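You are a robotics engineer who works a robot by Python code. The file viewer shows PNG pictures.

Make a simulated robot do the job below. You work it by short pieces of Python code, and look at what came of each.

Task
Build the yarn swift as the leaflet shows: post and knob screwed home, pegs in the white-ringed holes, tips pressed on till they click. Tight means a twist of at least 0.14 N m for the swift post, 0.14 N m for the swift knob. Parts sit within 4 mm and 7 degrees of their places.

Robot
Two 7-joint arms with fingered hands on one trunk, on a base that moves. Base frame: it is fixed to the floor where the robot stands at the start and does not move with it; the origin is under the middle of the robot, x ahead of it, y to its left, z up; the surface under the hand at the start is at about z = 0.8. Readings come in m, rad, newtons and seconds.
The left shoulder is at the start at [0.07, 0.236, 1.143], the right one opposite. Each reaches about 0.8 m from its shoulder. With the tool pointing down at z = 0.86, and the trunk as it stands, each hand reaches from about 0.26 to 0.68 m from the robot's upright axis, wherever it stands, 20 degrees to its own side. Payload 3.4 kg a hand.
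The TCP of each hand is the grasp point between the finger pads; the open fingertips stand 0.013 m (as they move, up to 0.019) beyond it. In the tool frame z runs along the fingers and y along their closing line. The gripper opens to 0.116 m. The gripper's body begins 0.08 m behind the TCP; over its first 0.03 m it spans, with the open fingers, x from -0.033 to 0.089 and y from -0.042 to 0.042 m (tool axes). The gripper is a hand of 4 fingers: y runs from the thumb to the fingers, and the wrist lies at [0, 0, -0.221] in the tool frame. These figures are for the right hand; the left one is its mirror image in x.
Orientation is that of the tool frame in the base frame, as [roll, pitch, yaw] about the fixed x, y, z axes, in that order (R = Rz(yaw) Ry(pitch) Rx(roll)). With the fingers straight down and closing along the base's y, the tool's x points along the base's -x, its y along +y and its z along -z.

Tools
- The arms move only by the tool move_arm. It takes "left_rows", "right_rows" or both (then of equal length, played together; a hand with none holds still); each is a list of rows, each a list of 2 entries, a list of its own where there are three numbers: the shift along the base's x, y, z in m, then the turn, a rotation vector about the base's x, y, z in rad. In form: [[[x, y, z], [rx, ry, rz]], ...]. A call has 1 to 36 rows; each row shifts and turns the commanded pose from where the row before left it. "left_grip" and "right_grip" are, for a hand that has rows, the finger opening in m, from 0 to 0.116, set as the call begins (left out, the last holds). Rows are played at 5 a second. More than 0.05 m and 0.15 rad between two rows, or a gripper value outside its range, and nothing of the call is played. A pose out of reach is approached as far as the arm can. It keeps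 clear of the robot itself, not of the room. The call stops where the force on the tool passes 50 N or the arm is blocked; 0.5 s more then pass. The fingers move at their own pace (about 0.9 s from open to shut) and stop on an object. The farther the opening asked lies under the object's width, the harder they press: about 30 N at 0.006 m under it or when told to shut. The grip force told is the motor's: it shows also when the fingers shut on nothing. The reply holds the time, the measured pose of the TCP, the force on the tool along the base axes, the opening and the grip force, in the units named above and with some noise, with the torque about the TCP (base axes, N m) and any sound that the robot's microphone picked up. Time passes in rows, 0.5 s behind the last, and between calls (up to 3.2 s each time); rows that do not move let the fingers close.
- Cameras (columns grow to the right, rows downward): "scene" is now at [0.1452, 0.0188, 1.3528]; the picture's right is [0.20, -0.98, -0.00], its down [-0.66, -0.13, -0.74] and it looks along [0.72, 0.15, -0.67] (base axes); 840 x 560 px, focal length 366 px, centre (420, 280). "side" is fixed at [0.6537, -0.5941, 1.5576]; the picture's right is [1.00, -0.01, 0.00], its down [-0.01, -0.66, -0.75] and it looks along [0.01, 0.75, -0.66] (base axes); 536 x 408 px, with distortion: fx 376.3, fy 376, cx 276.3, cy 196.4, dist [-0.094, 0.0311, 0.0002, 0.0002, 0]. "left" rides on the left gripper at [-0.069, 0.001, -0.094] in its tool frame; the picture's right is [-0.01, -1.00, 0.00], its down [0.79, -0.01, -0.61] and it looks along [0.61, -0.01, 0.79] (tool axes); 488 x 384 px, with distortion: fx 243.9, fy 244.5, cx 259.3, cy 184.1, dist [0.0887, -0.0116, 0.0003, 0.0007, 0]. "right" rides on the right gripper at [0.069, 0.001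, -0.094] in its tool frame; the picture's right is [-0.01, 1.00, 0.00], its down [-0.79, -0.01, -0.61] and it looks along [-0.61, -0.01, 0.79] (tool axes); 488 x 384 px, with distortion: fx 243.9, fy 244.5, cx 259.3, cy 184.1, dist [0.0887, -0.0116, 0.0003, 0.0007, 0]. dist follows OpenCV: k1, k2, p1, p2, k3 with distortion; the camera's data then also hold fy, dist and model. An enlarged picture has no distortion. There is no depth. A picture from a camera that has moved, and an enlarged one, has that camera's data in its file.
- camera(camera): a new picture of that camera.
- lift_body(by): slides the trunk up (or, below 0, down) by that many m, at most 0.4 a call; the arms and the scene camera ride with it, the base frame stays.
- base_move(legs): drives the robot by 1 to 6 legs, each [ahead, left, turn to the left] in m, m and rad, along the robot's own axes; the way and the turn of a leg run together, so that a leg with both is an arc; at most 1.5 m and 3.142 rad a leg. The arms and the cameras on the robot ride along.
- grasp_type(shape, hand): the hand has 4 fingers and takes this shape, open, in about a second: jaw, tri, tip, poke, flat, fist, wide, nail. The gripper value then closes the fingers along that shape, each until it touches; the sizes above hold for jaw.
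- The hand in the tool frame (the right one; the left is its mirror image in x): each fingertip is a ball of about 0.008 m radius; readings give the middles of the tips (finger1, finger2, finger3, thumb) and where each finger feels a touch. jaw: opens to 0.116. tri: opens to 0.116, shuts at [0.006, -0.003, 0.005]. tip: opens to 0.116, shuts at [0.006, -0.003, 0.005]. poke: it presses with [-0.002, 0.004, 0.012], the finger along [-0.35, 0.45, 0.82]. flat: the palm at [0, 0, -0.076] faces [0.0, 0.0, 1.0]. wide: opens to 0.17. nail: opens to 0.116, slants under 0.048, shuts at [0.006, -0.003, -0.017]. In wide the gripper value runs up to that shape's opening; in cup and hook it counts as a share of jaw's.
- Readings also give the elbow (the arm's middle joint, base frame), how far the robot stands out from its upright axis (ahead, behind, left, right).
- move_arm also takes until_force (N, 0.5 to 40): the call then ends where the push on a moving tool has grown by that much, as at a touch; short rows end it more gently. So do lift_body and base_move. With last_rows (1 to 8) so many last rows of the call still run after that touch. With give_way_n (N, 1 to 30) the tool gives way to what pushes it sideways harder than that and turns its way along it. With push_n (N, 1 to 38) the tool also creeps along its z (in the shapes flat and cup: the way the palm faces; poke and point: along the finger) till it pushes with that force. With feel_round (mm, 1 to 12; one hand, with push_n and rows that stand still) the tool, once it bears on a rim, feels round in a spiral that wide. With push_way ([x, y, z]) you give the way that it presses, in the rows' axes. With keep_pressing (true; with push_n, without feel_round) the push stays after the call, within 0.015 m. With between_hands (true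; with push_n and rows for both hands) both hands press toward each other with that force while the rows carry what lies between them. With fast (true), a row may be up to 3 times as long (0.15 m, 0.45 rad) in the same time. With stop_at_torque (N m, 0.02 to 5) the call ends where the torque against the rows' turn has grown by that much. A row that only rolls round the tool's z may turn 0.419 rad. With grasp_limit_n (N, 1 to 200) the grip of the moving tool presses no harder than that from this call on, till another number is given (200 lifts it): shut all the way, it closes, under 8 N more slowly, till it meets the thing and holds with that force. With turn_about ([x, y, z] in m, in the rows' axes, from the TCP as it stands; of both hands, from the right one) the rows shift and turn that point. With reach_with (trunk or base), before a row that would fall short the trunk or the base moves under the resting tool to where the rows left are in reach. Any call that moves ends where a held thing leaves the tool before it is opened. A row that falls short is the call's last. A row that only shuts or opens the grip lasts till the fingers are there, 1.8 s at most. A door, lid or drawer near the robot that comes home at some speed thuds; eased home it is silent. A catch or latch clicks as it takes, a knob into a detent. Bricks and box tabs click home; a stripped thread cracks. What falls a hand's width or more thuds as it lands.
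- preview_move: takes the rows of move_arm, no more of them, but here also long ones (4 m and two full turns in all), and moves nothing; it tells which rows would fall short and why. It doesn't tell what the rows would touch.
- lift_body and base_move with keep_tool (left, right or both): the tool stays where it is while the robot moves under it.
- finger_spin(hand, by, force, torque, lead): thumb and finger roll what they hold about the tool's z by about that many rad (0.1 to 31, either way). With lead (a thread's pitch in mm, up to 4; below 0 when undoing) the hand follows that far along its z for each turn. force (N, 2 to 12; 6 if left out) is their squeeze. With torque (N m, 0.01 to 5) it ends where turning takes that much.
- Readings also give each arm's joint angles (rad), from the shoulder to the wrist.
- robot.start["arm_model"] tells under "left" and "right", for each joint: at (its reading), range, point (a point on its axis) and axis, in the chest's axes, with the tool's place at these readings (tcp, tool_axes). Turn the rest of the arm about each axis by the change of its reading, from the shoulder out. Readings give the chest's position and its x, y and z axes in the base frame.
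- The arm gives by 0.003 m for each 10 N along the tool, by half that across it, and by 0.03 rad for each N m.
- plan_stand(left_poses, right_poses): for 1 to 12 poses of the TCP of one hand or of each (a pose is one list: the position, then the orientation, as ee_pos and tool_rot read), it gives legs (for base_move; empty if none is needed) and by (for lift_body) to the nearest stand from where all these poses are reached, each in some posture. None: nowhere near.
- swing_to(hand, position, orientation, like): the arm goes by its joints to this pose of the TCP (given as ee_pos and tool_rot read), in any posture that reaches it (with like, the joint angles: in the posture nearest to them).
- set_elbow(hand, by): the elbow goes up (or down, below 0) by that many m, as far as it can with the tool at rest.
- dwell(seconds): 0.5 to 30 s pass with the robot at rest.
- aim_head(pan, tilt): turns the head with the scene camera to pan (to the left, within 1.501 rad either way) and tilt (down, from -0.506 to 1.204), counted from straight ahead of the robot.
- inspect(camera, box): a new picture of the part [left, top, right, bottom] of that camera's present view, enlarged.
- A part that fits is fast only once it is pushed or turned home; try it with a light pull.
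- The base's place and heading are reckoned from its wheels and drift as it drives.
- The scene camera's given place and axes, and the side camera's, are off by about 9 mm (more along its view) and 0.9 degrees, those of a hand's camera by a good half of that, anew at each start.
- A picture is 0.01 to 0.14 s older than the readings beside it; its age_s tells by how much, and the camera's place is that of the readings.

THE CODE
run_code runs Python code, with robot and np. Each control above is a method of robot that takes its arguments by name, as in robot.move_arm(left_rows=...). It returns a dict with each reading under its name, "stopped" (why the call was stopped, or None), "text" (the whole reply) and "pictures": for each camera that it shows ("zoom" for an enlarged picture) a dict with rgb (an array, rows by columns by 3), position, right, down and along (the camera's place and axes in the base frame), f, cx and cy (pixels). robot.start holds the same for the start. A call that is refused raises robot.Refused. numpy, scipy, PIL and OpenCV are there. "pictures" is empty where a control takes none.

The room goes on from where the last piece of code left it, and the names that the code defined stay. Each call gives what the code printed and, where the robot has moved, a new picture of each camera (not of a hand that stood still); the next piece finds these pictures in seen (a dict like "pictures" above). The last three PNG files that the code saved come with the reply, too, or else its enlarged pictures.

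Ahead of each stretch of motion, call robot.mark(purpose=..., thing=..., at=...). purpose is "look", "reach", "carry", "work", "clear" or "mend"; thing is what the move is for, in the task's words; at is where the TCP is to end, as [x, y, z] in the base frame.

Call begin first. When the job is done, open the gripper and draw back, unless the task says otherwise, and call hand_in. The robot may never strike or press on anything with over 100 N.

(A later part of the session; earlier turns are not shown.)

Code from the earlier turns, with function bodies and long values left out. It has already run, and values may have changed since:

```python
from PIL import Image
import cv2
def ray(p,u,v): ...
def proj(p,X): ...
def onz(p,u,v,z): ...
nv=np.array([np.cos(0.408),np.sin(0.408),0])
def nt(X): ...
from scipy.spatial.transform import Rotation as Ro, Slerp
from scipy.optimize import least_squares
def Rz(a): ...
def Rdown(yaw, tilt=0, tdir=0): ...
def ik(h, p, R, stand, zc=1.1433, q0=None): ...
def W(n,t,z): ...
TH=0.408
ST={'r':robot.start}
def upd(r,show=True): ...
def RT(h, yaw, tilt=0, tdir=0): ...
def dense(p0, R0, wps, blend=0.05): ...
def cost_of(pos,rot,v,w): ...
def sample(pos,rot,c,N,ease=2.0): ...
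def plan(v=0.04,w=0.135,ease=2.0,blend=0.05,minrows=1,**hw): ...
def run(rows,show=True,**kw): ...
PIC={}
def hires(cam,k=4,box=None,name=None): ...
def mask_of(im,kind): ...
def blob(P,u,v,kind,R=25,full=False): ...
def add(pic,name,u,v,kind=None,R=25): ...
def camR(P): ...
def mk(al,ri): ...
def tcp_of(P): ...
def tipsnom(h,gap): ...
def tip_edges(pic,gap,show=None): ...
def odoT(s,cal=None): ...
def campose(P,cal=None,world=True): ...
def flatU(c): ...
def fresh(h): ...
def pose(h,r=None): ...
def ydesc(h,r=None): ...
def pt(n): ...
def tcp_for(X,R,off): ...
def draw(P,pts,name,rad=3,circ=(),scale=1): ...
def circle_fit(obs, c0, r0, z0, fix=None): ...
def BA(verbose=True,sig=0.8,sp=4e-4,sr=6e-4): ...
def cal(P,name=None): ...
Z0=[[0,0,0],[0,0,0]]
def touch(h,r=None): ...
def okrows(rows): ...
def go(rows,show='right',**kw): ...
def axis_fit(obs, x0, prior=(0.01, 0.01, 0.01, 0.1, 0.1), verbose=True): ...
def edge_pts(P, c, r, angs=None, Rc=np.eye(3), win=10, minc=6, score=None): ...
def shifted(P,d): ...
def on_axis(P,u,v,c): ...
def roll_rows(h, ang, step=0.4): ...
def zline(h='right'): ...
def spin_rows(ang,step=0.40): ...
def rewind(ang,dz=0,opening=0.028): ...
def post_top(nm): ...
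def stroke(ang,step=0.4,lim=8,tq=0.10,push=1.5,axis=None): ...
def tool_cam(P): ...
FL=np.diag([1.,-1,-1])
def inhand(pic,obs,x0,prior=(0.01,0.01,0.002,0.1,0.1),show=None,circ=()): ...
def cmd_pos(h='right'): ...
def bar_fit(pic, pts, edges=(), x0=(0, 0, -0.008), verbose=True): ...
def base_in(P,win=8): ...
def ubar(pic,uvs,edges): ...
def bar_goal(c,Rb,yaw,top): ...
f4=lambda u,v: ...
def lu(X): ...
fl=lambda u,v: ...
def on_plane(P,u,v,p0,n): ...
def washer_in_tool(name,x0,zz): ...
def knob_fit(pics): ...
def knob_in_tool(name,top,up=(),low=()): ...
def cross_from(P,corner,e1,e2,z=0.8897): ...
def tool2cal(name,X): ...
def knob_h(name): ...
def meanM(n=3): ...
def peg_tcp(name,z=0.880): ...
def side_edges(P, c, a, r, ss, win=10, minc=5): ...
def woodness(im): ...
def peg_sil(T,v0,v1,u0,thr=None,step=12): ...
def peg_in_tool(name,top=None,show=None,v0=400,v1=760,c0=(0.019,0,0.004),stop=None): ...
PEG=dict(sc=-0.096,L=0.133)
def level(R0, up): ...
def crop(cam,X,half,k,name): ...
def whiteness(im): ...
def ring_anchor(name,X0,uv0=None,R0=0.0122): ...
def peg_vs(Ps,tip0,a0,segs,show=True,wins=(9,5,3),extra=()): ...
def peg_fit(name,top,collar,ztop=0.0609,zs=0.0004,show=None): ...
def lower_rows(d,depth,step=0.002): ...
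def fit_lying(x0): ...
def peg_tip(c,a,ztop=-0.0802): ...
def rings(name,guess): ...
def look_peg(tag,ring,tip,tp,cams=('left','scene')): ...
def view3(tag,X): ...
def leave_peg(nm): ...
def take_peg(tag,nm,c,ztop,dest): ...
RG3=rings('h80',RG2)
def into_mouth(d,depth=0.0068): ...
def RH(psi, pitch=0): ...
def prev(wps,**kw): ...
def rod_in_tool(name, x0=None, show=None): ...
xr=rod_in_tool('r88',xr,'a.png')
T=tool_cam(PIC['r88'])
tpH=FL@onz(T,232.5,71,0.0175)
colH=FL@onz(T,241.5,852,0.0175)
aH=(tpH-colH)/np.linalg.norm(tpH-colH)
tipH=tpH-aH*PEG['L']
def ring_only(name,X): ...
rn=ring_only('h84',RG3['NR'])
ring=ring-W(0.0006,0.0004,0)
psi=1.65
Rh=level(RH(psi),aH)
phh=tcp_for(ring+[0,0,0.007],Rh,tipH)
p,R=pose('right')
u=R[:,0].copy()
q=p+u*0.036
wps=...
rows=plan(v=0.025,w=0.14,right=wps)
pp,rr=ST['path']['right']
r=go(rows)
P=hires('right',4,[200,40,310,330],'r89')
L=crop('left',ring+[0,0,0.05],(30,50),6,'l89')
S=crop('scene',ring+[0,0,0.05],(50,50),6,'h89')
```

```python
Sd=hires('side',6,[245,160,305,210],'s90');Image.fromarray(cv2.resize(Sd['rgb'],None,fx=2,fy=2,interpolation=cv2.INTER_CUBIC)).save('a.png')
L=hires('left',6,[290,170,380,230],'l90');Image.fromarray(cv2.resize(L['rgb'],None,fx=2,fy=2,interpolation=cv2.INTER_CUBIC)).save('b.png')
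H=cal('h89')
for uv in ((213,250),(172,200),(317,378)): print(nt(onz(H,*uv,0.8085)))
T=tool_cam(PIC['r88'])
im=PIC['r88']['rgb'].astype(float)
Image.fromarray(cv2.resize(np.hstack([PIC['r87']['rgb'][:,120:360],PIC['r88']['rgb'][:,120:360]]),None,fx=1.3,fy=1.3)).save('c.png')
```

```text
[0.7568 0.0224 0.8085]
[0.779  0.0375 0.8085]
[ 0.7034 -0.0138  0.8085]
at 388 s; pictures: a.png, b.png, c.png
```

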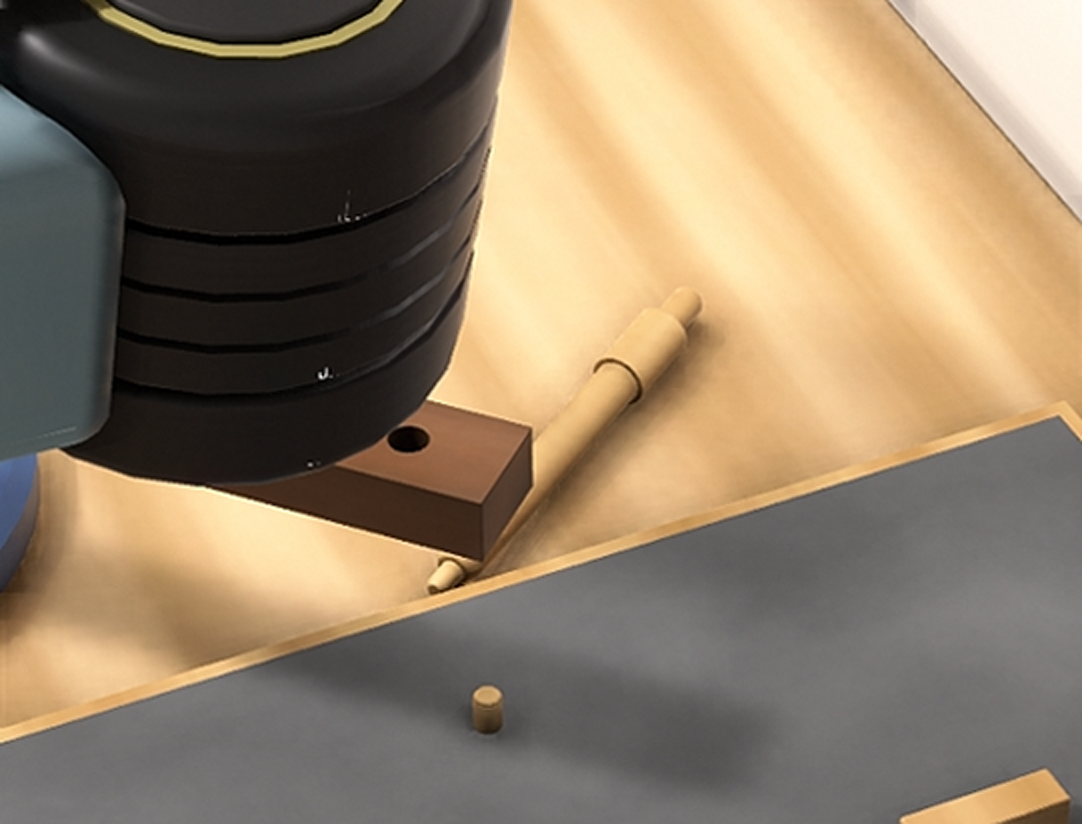

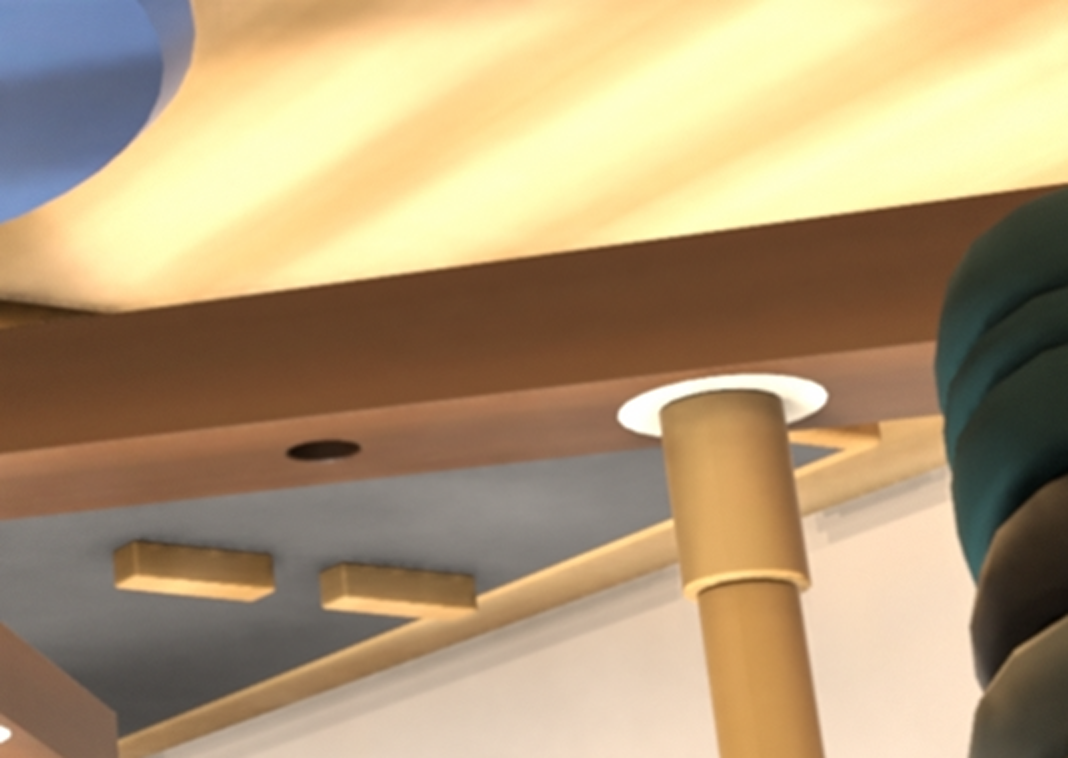

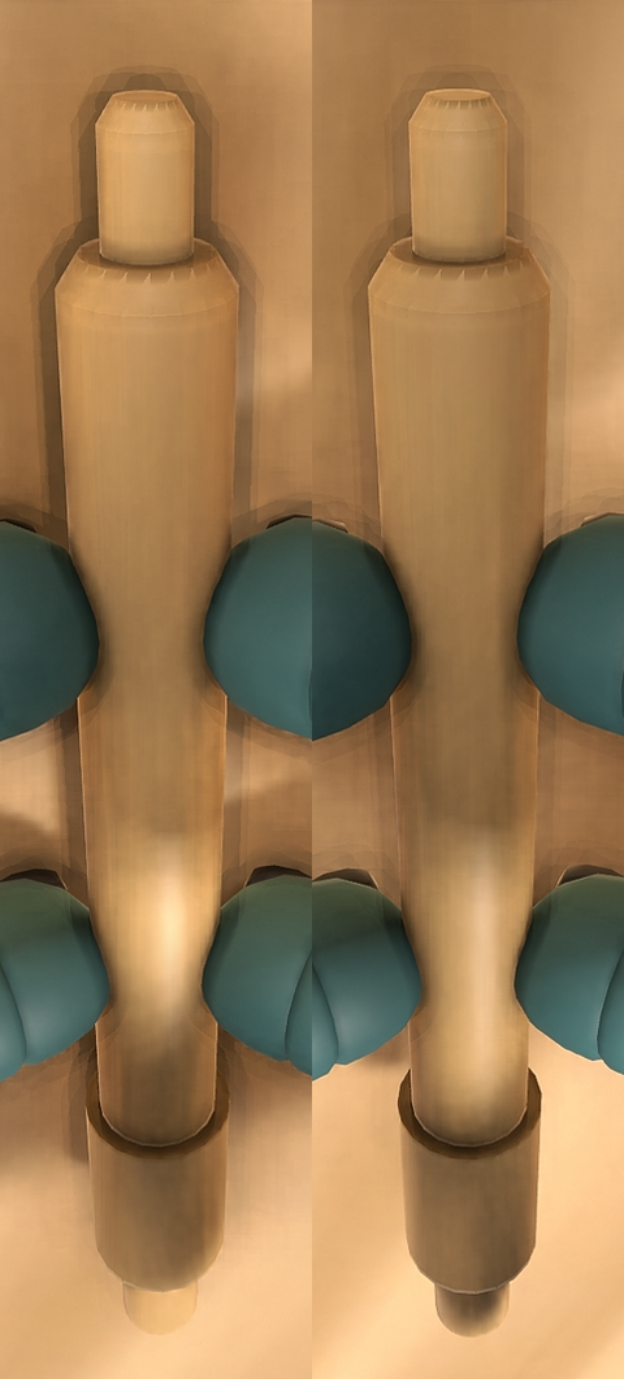

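```python
Sd=cal('s90')
A=onz(Sd,431/2,587/2,0.8075);C1=onz(Sd,619/2,381/2,0.8085);print(nt(A),nt(C1),np.linalg.norm(A-C1))
C0=onz(H,213,250,0.8085);B0=onz(H,317,378,0.8078)
u=C0-B0;u[2]=0;u/=np.linalg.norm(u);u2=(C1-A);u2[2]=0;u2/=np.linalg.norm(u2);print(nt(u),nt(u2))
u=(u+u2)/np.linalg.norm(u+u2)
Rpk=RT('right',np.arctan2(u[1],u[0])-TH+np.pi)
ppk=(C0+C1)/2-u*0.008;ppk[2]=0.808;print(nt(ppk))
robot.mark(purpose='mend',thing='fallen peg 1',at=[float(ppk[0]),float(ppk[1]),0.793])
rows=plan(v=0.025,w=0.14,right=[(ppk+W(0,0.004,0.075),Rpk,0.03),(ppk,Rpk)])
r=go(rows,right_grip=0.028);touch('right')
P=hires('right',3,[130,40,380,330],'r91');Image.fromarray(P['rgb']).save('a.png')
```

```text
[ 0.679  -0.0316  0.8075] [0.7573 0.0205 0.8085] 0.09402861517916136
[0.8245 0.5658 0.    ] [0.8322 0.5545 0.    ]
[0.7504 0.017  0.808 ]
rows 15
t 391.1 stopped: None
  >> right joints allow a turn about the tool's z of: [4.189, -1.745]
  right ntz [0.7499 0.0166 0.8059] ytilt [-2.545 -0.008  0.001] F [-0.5, 0.4, 0.2] M [0.04, -0.02, 0.0] gap 0.0271 grip 0.1 q [ 1.32  0.45 -1.48  0.96 -1.74  1.43 -1.24]
  tips [[0.0188, 0.0215, -0.016], [-0.0192, 0.0215, -0.0166], [-0.0194, -0.0221, -0.0174], [0.0194, -0.0223, -0.0174]] | []
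at 391 s; pictures: scene, right, side, a.png
```

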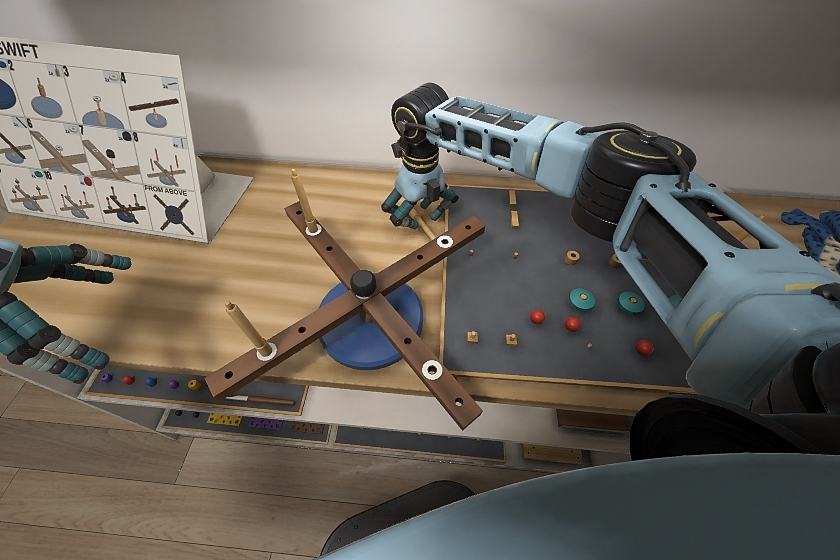

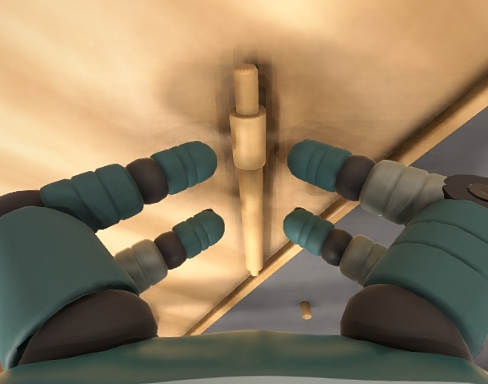

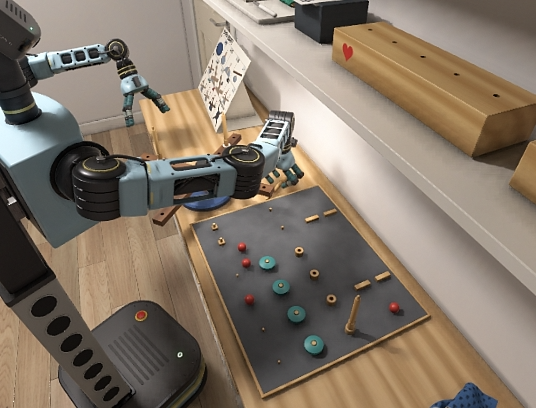

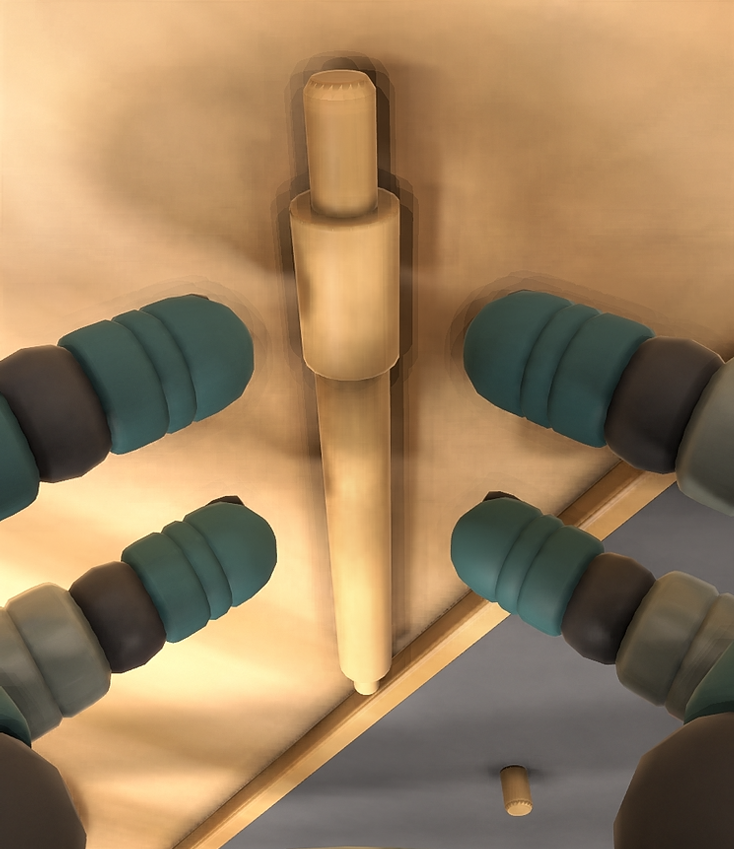

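```python
T=tool_cam(PIC['r91']);p,R=pose('right');zz=0.8083-p[2]
sA=FL@onz(T,340,77,zz);sB=FL@onz(T,366,690,zz-0.001);print(nt(p),sA,sB,np.linalg.norm(sA-sB))
yo=np.interp(0,[sB[0],sA[0]],[sB[1],sA[1]]);d=R@np.array([0,yo,0]);d[2]=0
dz=0.7945-p[2]
r=go({'right_rows':[[list(d*0.6+[0,0,dz*0.3]),[0,0,0]],[list(d*0.4+[0,0,dz*0.4]),[0,0,0]],[[0,0,dz*0.3],[0,0,0]]]+[[[0,0,-0.0013],[0,0,0]]]*4},until_force=3.0)
r=run({'right_rows':[Z0]*2},'right',push_n=4);touch('right')
r=run({'right_rows':[Z0]*6},'right',right_grip=0.0,grasp_limit_n=6,push_n=4);touch('right')
sT=sA[0]            # distance of the stub's tip from the TCP
RBk=RT('right',1.5*np.pi)
RBk=Ro.from_rotvec(nv*(-0.135)).as_matrix()@RBk   # stub end lower
print('x axis',nt(RBk[:,0]))
edge=W(0.760,-0.166,0.8185+0.006+0.0012)
pbk=tcp_for(edge,RBk,[sT-0.081,0,-0.0175]);print(nt(pbk))
P=hires('right',3,[130,40,380,330],'r92');Image.fromarray(P['rgb']).save('a.png')
```

```text
[0.7513 0.0151 0.8066] [ 0.0497 -0.0014 -0.0017] [-0.0826 -0.001  -0.0007] 0.13225012693244348
rows 7
t 393.1 stopped: stopped in row 7 (right hand): the force on the tool changed by as much as was asked; the commanded pose now lies on the row's line, as far along as the tool got
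  >> right joints allow a turn about the tool's z of: [4.189, -1.745] | stopped in row 7 (right hand): the force on the tool changed by as much as was asked; the commanded pose now lies on the row's line, as far along as the tool got
  right ntz [0.7491 0.016  0.792 ] ytilt [-2.545 -0.005  0.001] F [-0.1, -0.1, -1.1] M [-0.02, -0.01, 0.01] gap 0.0282 grip 0.0 q [ 1.3   0.44 -1.48  0.94 -1.75  1.4  -1.25]
t 393.9 stopped: None
  >> right joints allow a turn about the tool's z of: [4.189, -1.745]
  right ntz [0.749  0.016  0.7915] ytilt [-2.544 -0.005  0.001] F [0.9, 0.8, 4.6] M [0.05, 0.02, 0.01] gap 0.0285 grip 0.1 q [ 1.29  0.44 -1.48  0.93 -1.75  1.4  -1.25]
  tips [[0.019, 0.0223, -0.0183], [-0.0188, 0.0224, -0.0177], [-0.0187, -0.0222, -0.0173], [0.0192, -0.0216, -0.0187]] | ['right_mean force: [0.28, -0.1, 2.67]', 'right_touch: [[0.0191, 0.0197, -0.0087], [-0.0177, 0.0205, -0.0095], [-0.0185, -0.0206, -0.0079], [0.0202, -0.0201, -0.0076]]']
t 395.3 stopped: None
  >> right joints allow a turn about the tool's z of: [4.189, -1.745]
  right ntz [0.7495 0.018  0.7914] ytilt [-2.544 -0.005  0.001] F [0.1, 0.9, 3.0] M [0.04, -0.03, 0.01] gap 0.0087 grip 6.1 q [ 1.29  0.44 -1.48  0.93 -1.75  1.4  -1.25]
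  tips [[0.0188, 0.0141, -0.018], [-0.0192, 0.0119, -0.0184], [-0.0192, -0.0105, -0.0181], [0.0183, -0.0121, -0.0178]] | ['right_mean force: [-0.32, 0.24, 4.47]', 'right_touch: [[0.0188, 0.0087, -0.015], [-0.0179, 0.0049, -0.0155], [-0.0198, -0.0052, -0.0172], [0.0187, -0.0063, -0.0159]]']
x axis [-0.      0.9909 -0.1346]
[ 0.76   -0.1373  0.8041]
at 395 s; pictures: scene, right, side, a.png
```

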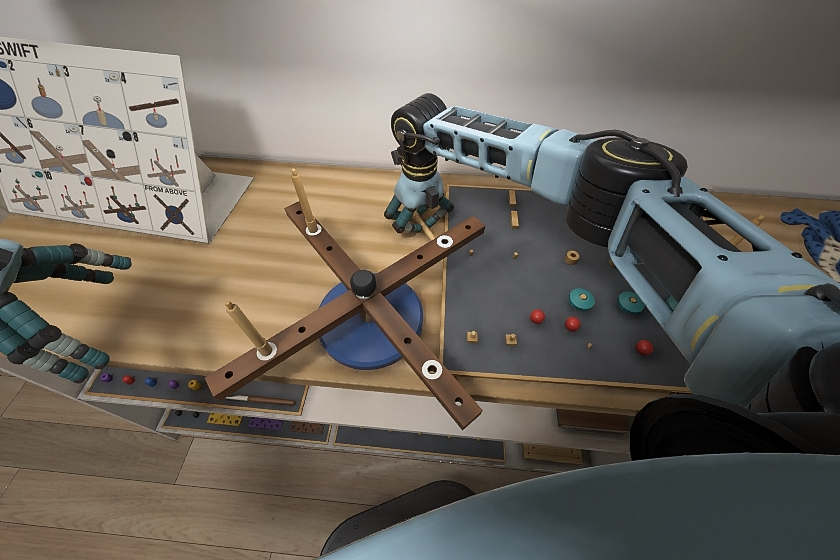

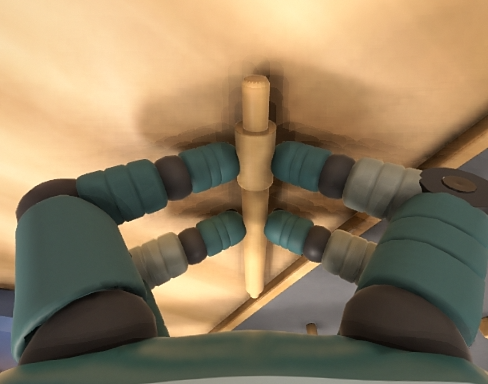

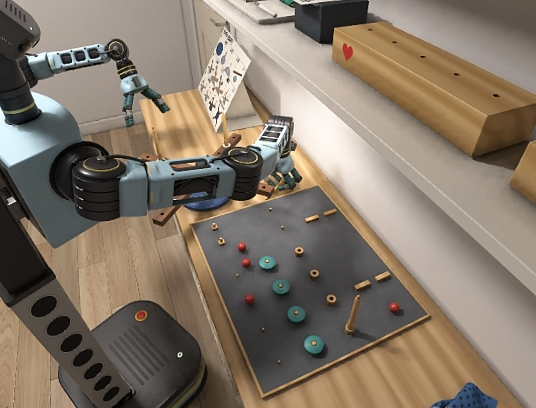

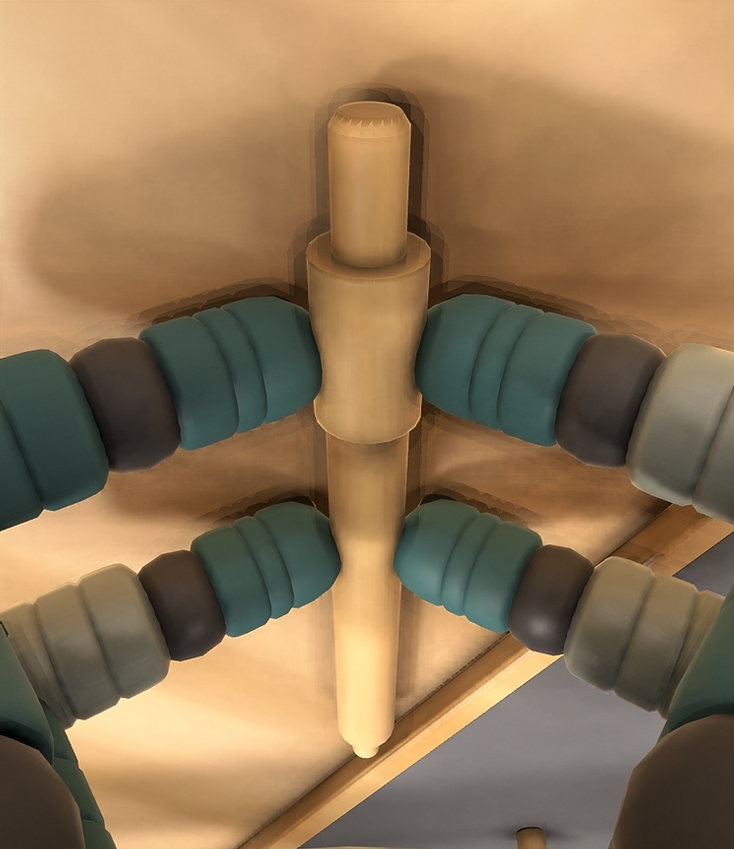

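```python
p,R=pose('right')
robot.mark(purpose='mend',thing='fallen peg 1',at=[float(v) for v in pbk])
Rmid=Ro.from_matrix(R)*Ro.from_rotvec(Ro.from_matrix(R.T@RBk).as_rotvec()*0.55)
rows=plan(v=0.024,w=0.135,right=[(p+[0,0,0.028],R,0.014),(W(0.771,-0.07,0.821),Rmid.as_matrix(),0.02),(pbk+[0,0,0.012],RBk,0.008),(pbk,RBk)])
r=go(rows);touch('right')
P=hires('right',3,[130,40,380,330],'r93');Image.fromarray(P['rgb']).save('a.png')
S=crop('scene',edge,(45,35),6,'h93');Image.fromarray(S['rgb']).save('b.png')
```

```text
rows 11
t 398.0 stopped: None
  >> right joints allow a turn about the tool's z of: [5.411, -0.698]
  right ntz [ 0.7607 -0.1388  0.8045] ytilt [-1.569 -0.003 -0.136] F [0.5, 1.5, 4.2] M [-0.03, -0.04, 0.01] gap 0.0083 grip 6.5 q [ 1.32  0.82 -1.55  1.22 -1.77  1.46 -2.31]
  tips [[0.0196, 0.0142, -0.0174], [-0.0192, 0.0119, -0.0184], [-0.0192, -0.0105, -0.0181], [0.0186, -0.0117, -0.017]] | ['right_touch: [[0.0188, 0.0084, -0.0167], [-0.0183, 0.0055, -0.017], [-0.0189, -0.0054, -0.0178], [0.0182, -0.0061, -0.0173]]']
at 398 s; pictures: scene, right, side, a.png, b.png
```

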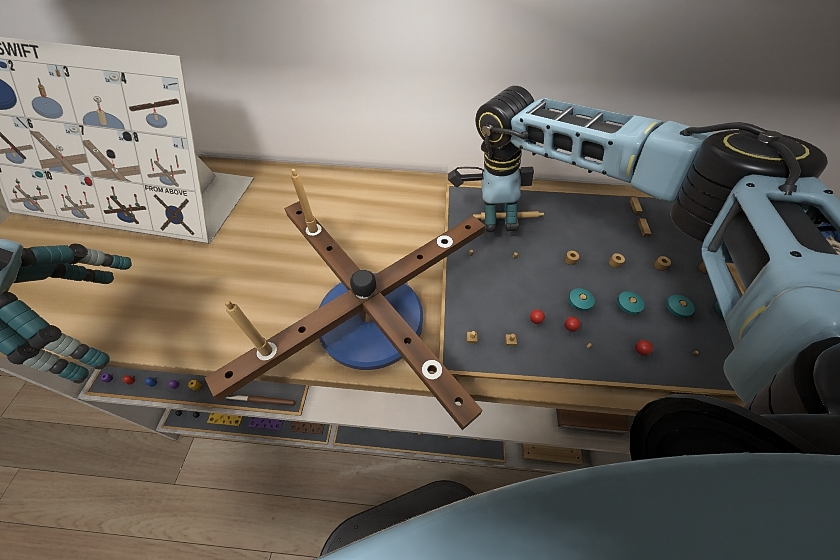

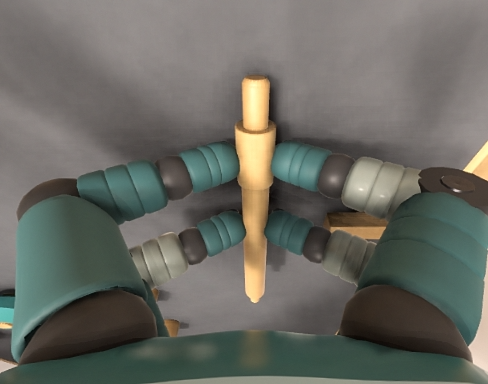

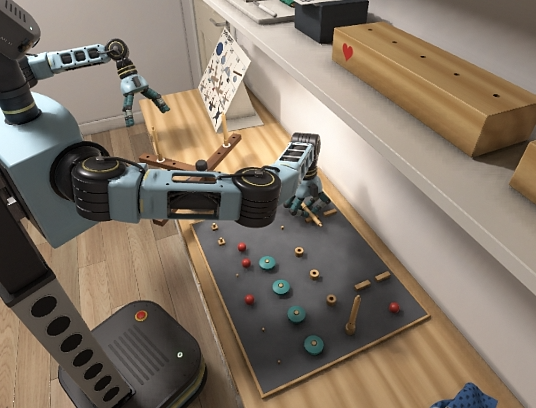

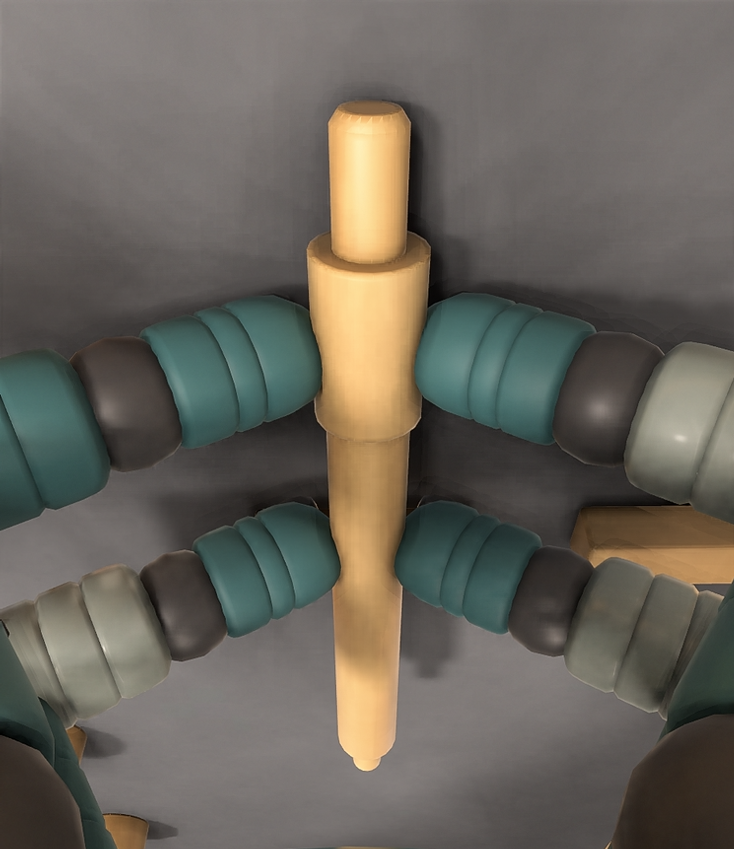

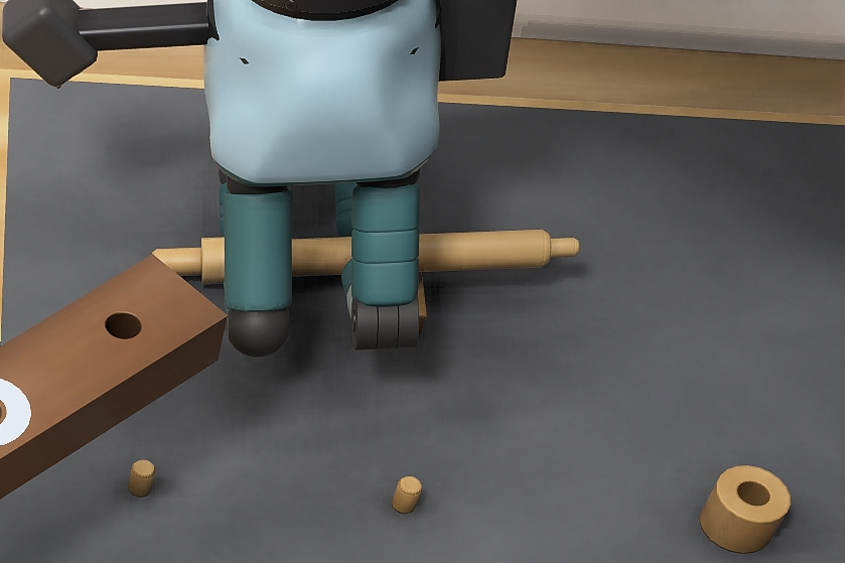

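```python
r=run({'right_rows':[[[0,0,0.0008],[0,0,0]],[[0,0,0.001],[0,0,0]]]},'right',right_grip=0.030);touch('right')
P=hires('right',3,[130,40,380,330],'r94');Image.fromarray(P['rgb']).save('a.png')
```

```text
t 400.9 stopped: None
  >> right joints allow a turn about the tool's z of: [5.411, -0.698]
  right ntz [ 0.76   -0.1382  0.8043] ytilt [-1.571 -0.004 -0.136] F [-1.1, 0.1, 0.1] M [-0.02, 0.01, -0.02] gap 0.0297 grip 0.1 q [ 1.32  0.82 -1.55  1.22 -1.76  1.46 -2.3 ]
  tips [[0.019, 0.0229, -0.0166], [-0.0189, 0.0227, -0.0167], [-0.019, -0.0236, -0.0174], [0.0187, -0.0234, -0.0179]] | []
at 401 s; pictures: scene, right, side, a.png
```

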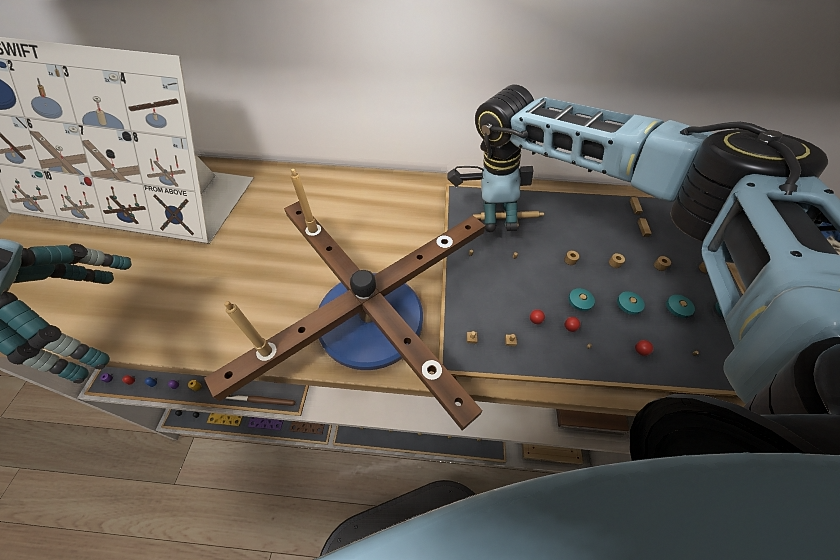

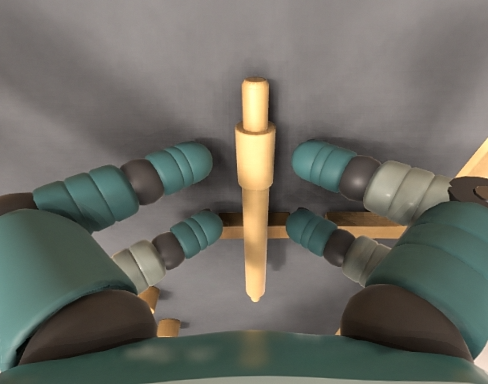

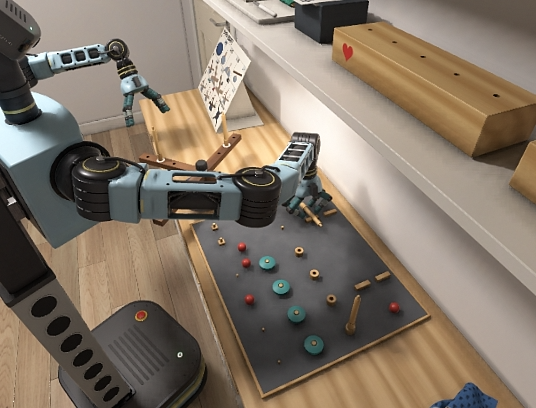

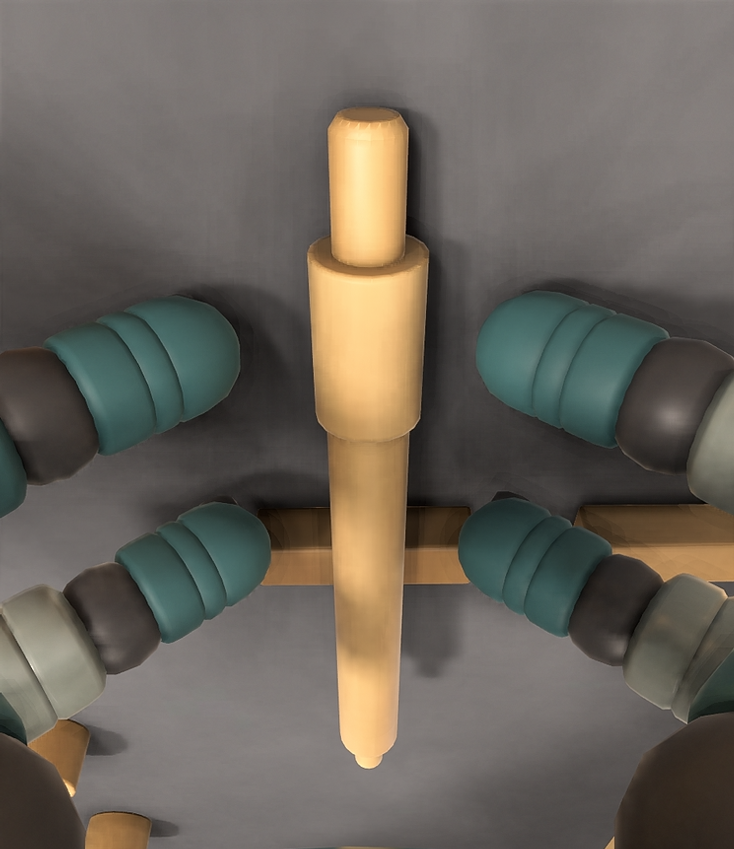

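```python
def rod_fit(obs,tip0,a0,pts=(),wins=(8,4,3),show=None):
    # obs: [(P,[(s0,s1,r),..])], pts: [(P,s,uv)]; s from the stub's tip toward the pin
    tip=np.array(tip0,float);a=np.array(a0,float)/np.linalg.norm(a0)
    for win in wins:
        e1=np.cross(a,[0.3,0.5,0.8]);e1/=np.linalg.norm(e1);e2=np.cross(a,e1);D=[];UV=[]
        for P,segs in obs:
            UV.append([])
            for s0,s1,r in segs:
                for q in side_edges(P,tip,a,r,np.linspace(s0,s1,7),win=win,minc=4):
                    o=np.array(P['position']);D.append((o,ray(P,*q),r,np.linalg.norm(tip-o)/P['f']));UV[-1].append(q)
        def f(x):
            aa=a+e1*x[3]+e2*x[4];aa/=np.linalg.norm(aa);t=tip+x[:3];e=[]
            for o,d,r,sg in D:
                n=np.cross(d,aa);e.append((abs(n@(t-o))/np.linalg.norm(n)-r)/(0.6*sg))
            for P,s,uv in pts: e+=list((proj(P,t+aa*s)-uv)/0.7)
            return np.r_[e,x[:3]/0.005,x[3:]/0.1]
        s=least_squares(f,np.zeros(5),loss='soft_l1',x_scale=[1e-3]*3+[1e-2]*2);x=s.x
        tip=tip+x[:3];a=a+e1*x[3]+e2*x[4];a/=np.linalg.norm(a)
    print(' rod tip',nt(tip),'axis',nt(a),'n',len(D),'res',np.round(np.percentile(np.abs(s.fun),[50,95]),1))
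    if show:
        Rc=Ro.align_vectors([a],[[0,0,1]])[0].as_matrix()
        for (P,_),uv,fn in zip(obs,UV,show):
            draw(P,[np.array(P['position'])+ray(P,*q) for q in uv],fn,circ=[(tip+a*0.001,0.0044,Rc),(tip+a*0.016,0.0073,Rc),(tip+a*0.039,0.0073,Rc),(tip+a*0.134,0.0021,Rc)])
    return tip,a
P=cal('r94')
t0=onz(P,368,114,0.8135);t1=onz(P,368,760,0.832);print(nt(t0),nt(t1),np.linalg.norm(t1-t0))
tipL,aLy=rod_fit([(P,[(0.003,0.012,0.0044),(0.019,0.036,0.0073),(0.045,0.062,0.006),(0.09,0.118,0.006)])],t0,t1-t0,pts=[(P,0,np.array([368,114.])),(P,0.1335,np.array([368.5,761.]))],show=['a.png'])
print('block edge',nt(onz(P,440,548,0.8187)),nt(onz(P,440,583,0.8187)))
```

```text
[ 0.7623 -0.0884  0.8135] [ 0.7596 -0.2217  0.832 ] 0.13467326815686337
 rod tip [ 0.7623 -0.0883  0.8137] axis [-0.02   -0.9911  0.1317] n 56 res [0.5 1.7]
block edge [ 0.7733 -0.1614  0.8187] [ 0.7738 -0.1724  0.8187]
at 401 s; pictures: a.png
```

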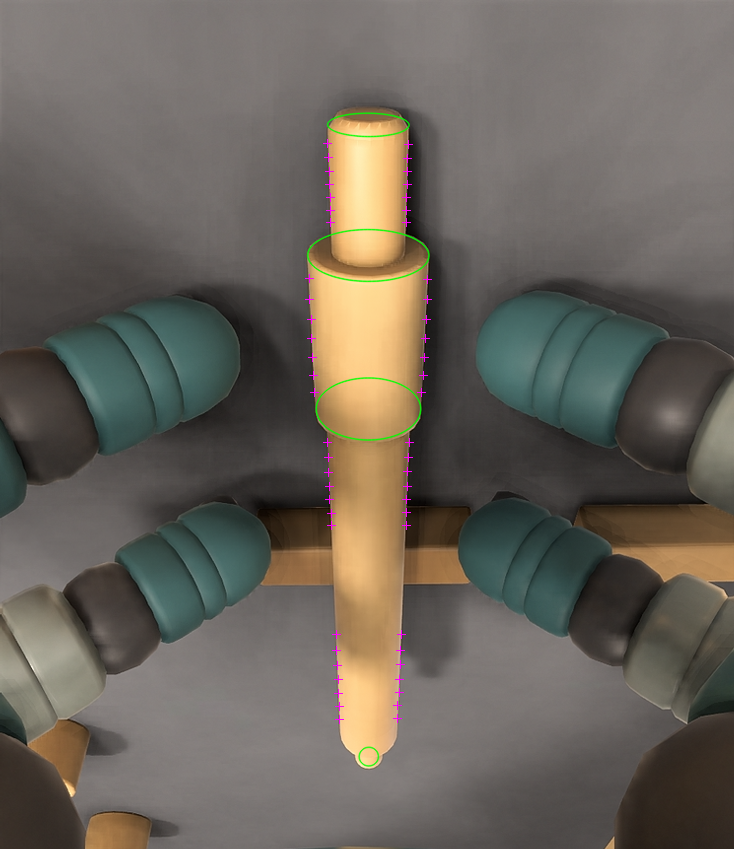

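```python
hz=-aLy.copy();hz[2]=0;hz/=np.linalg.norm(hz)
th=np.radians(22)
zt_=hz*np.cos(th)+np.array([0,0,-np.sin(th)]);xt_=hz*np.sin(th)+np.array([0,0,np.cos(th)])
RL=np.c_[xt_,np.cross(zt_,xt_),zt_]
offF=np.array([-0.019,0,0.0045])
sP=0.099
pL=tcp_for(tipL+aLy*sP,RL,offF);print(nt(pL))
axn=np.cross(aLy,[0,0,1.]);ang=np.arccos(aLy[2]);axn/=np.linalg.norm(axn)
def arc(k,lift=0.0):
    Q=Ro.from_rotvec(axn*ang*k).as_matrix();a=Q@aLy
    t=tipL.copy();t[2]=0.8088+max(0.0073*np.sqrt(1-a[2]**2)-0.016*a[2],0.0044*np.sqrt(1-a[2]**2))+lift
    return tcp_for(t+a*sP,Q@RL,offF),Q@RL
pe,Re=arc(1,0.002)
tipT=RL.T@(tipL-pL);upT=RL.T@aLy;print(tipT,upT)
Rz=lambda a:Ro.from_rotvec([0,0,a]).as_matrix()
wps=[(pL+[0,0,0.02]-zt_*0.012,RL),(pL,RL)]+[arc(k,0.001) for k in (0.25,0.5,0.75,1)]
wps+=[(tcp_for(W(0.70,-0.145,0.835),Re,tipT),Re),(tcp_for(W(0.615,-0.125,0.905),Rz(0.6)@Re,tipT),Rz(0.6)@Re),(tcp_for(ring+[0,0,0.004],Rz(0.7)@Re,tipT),Rz(0.7)@Re)]
for q,Q in wps: print(np.round(nt(q),3),'wrist',np.round(nt(q-Q[:,2]*0.221),3))
p,R=pose('right')
t=prev([(p+[0,0,0.03],R)]+wps)
```

```text
[ 0.7604 -0.1835  0.8461]
[0.0057 0.     0.1004] [-0.2492  0.     -0.9685]
[ 0.76  -0.195  0.871] wrist [ 0.756 -0.399  0.953]
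[ 0.76  -0.183  0.846] wrist [ 0.756 -0.388  0.929]
[ 0.761 -0.166  0.877] wrist [ 0.757 -0.329  1.027]
[ 0.761 -0.139  0.9  ] wrist [ 0.759 -0.238  1.097]
[ 0.762 -0.105  0.911] wrist [ 0.762 -0.129  1.13 ]
[ 0.763 -0.069  0.908] wrist [ 0.764 -0.014  1.122]
[ 0.7   -0.125  0.934] wrist [ 0.702 -0.07   1.148]
[ 0.604 -0.109  1.004] wrist [ 0.574 -0.063  1.218]
[ 0.614 -0.016  0.992] wrist [0.58  0.027 1.206]
right hand would fall short: row 2, 3, 4 (row 2: joint 7 at its end (1 is at the shoulder); short by 0.01 m and 0.192 rad; another posture of the arm reaches the last pose; with reach_with the robot looks for a place from which the rows are in reach)
right fingertips at the last pose, as now bent (base frame): [[0.56, 0.261, 1.005], [0.593, 0.244, 1.014], [0.572, 0.203, 1.014], [0.539, 0.22, 1.005]]
at 401 s; pictures: scene, side
```

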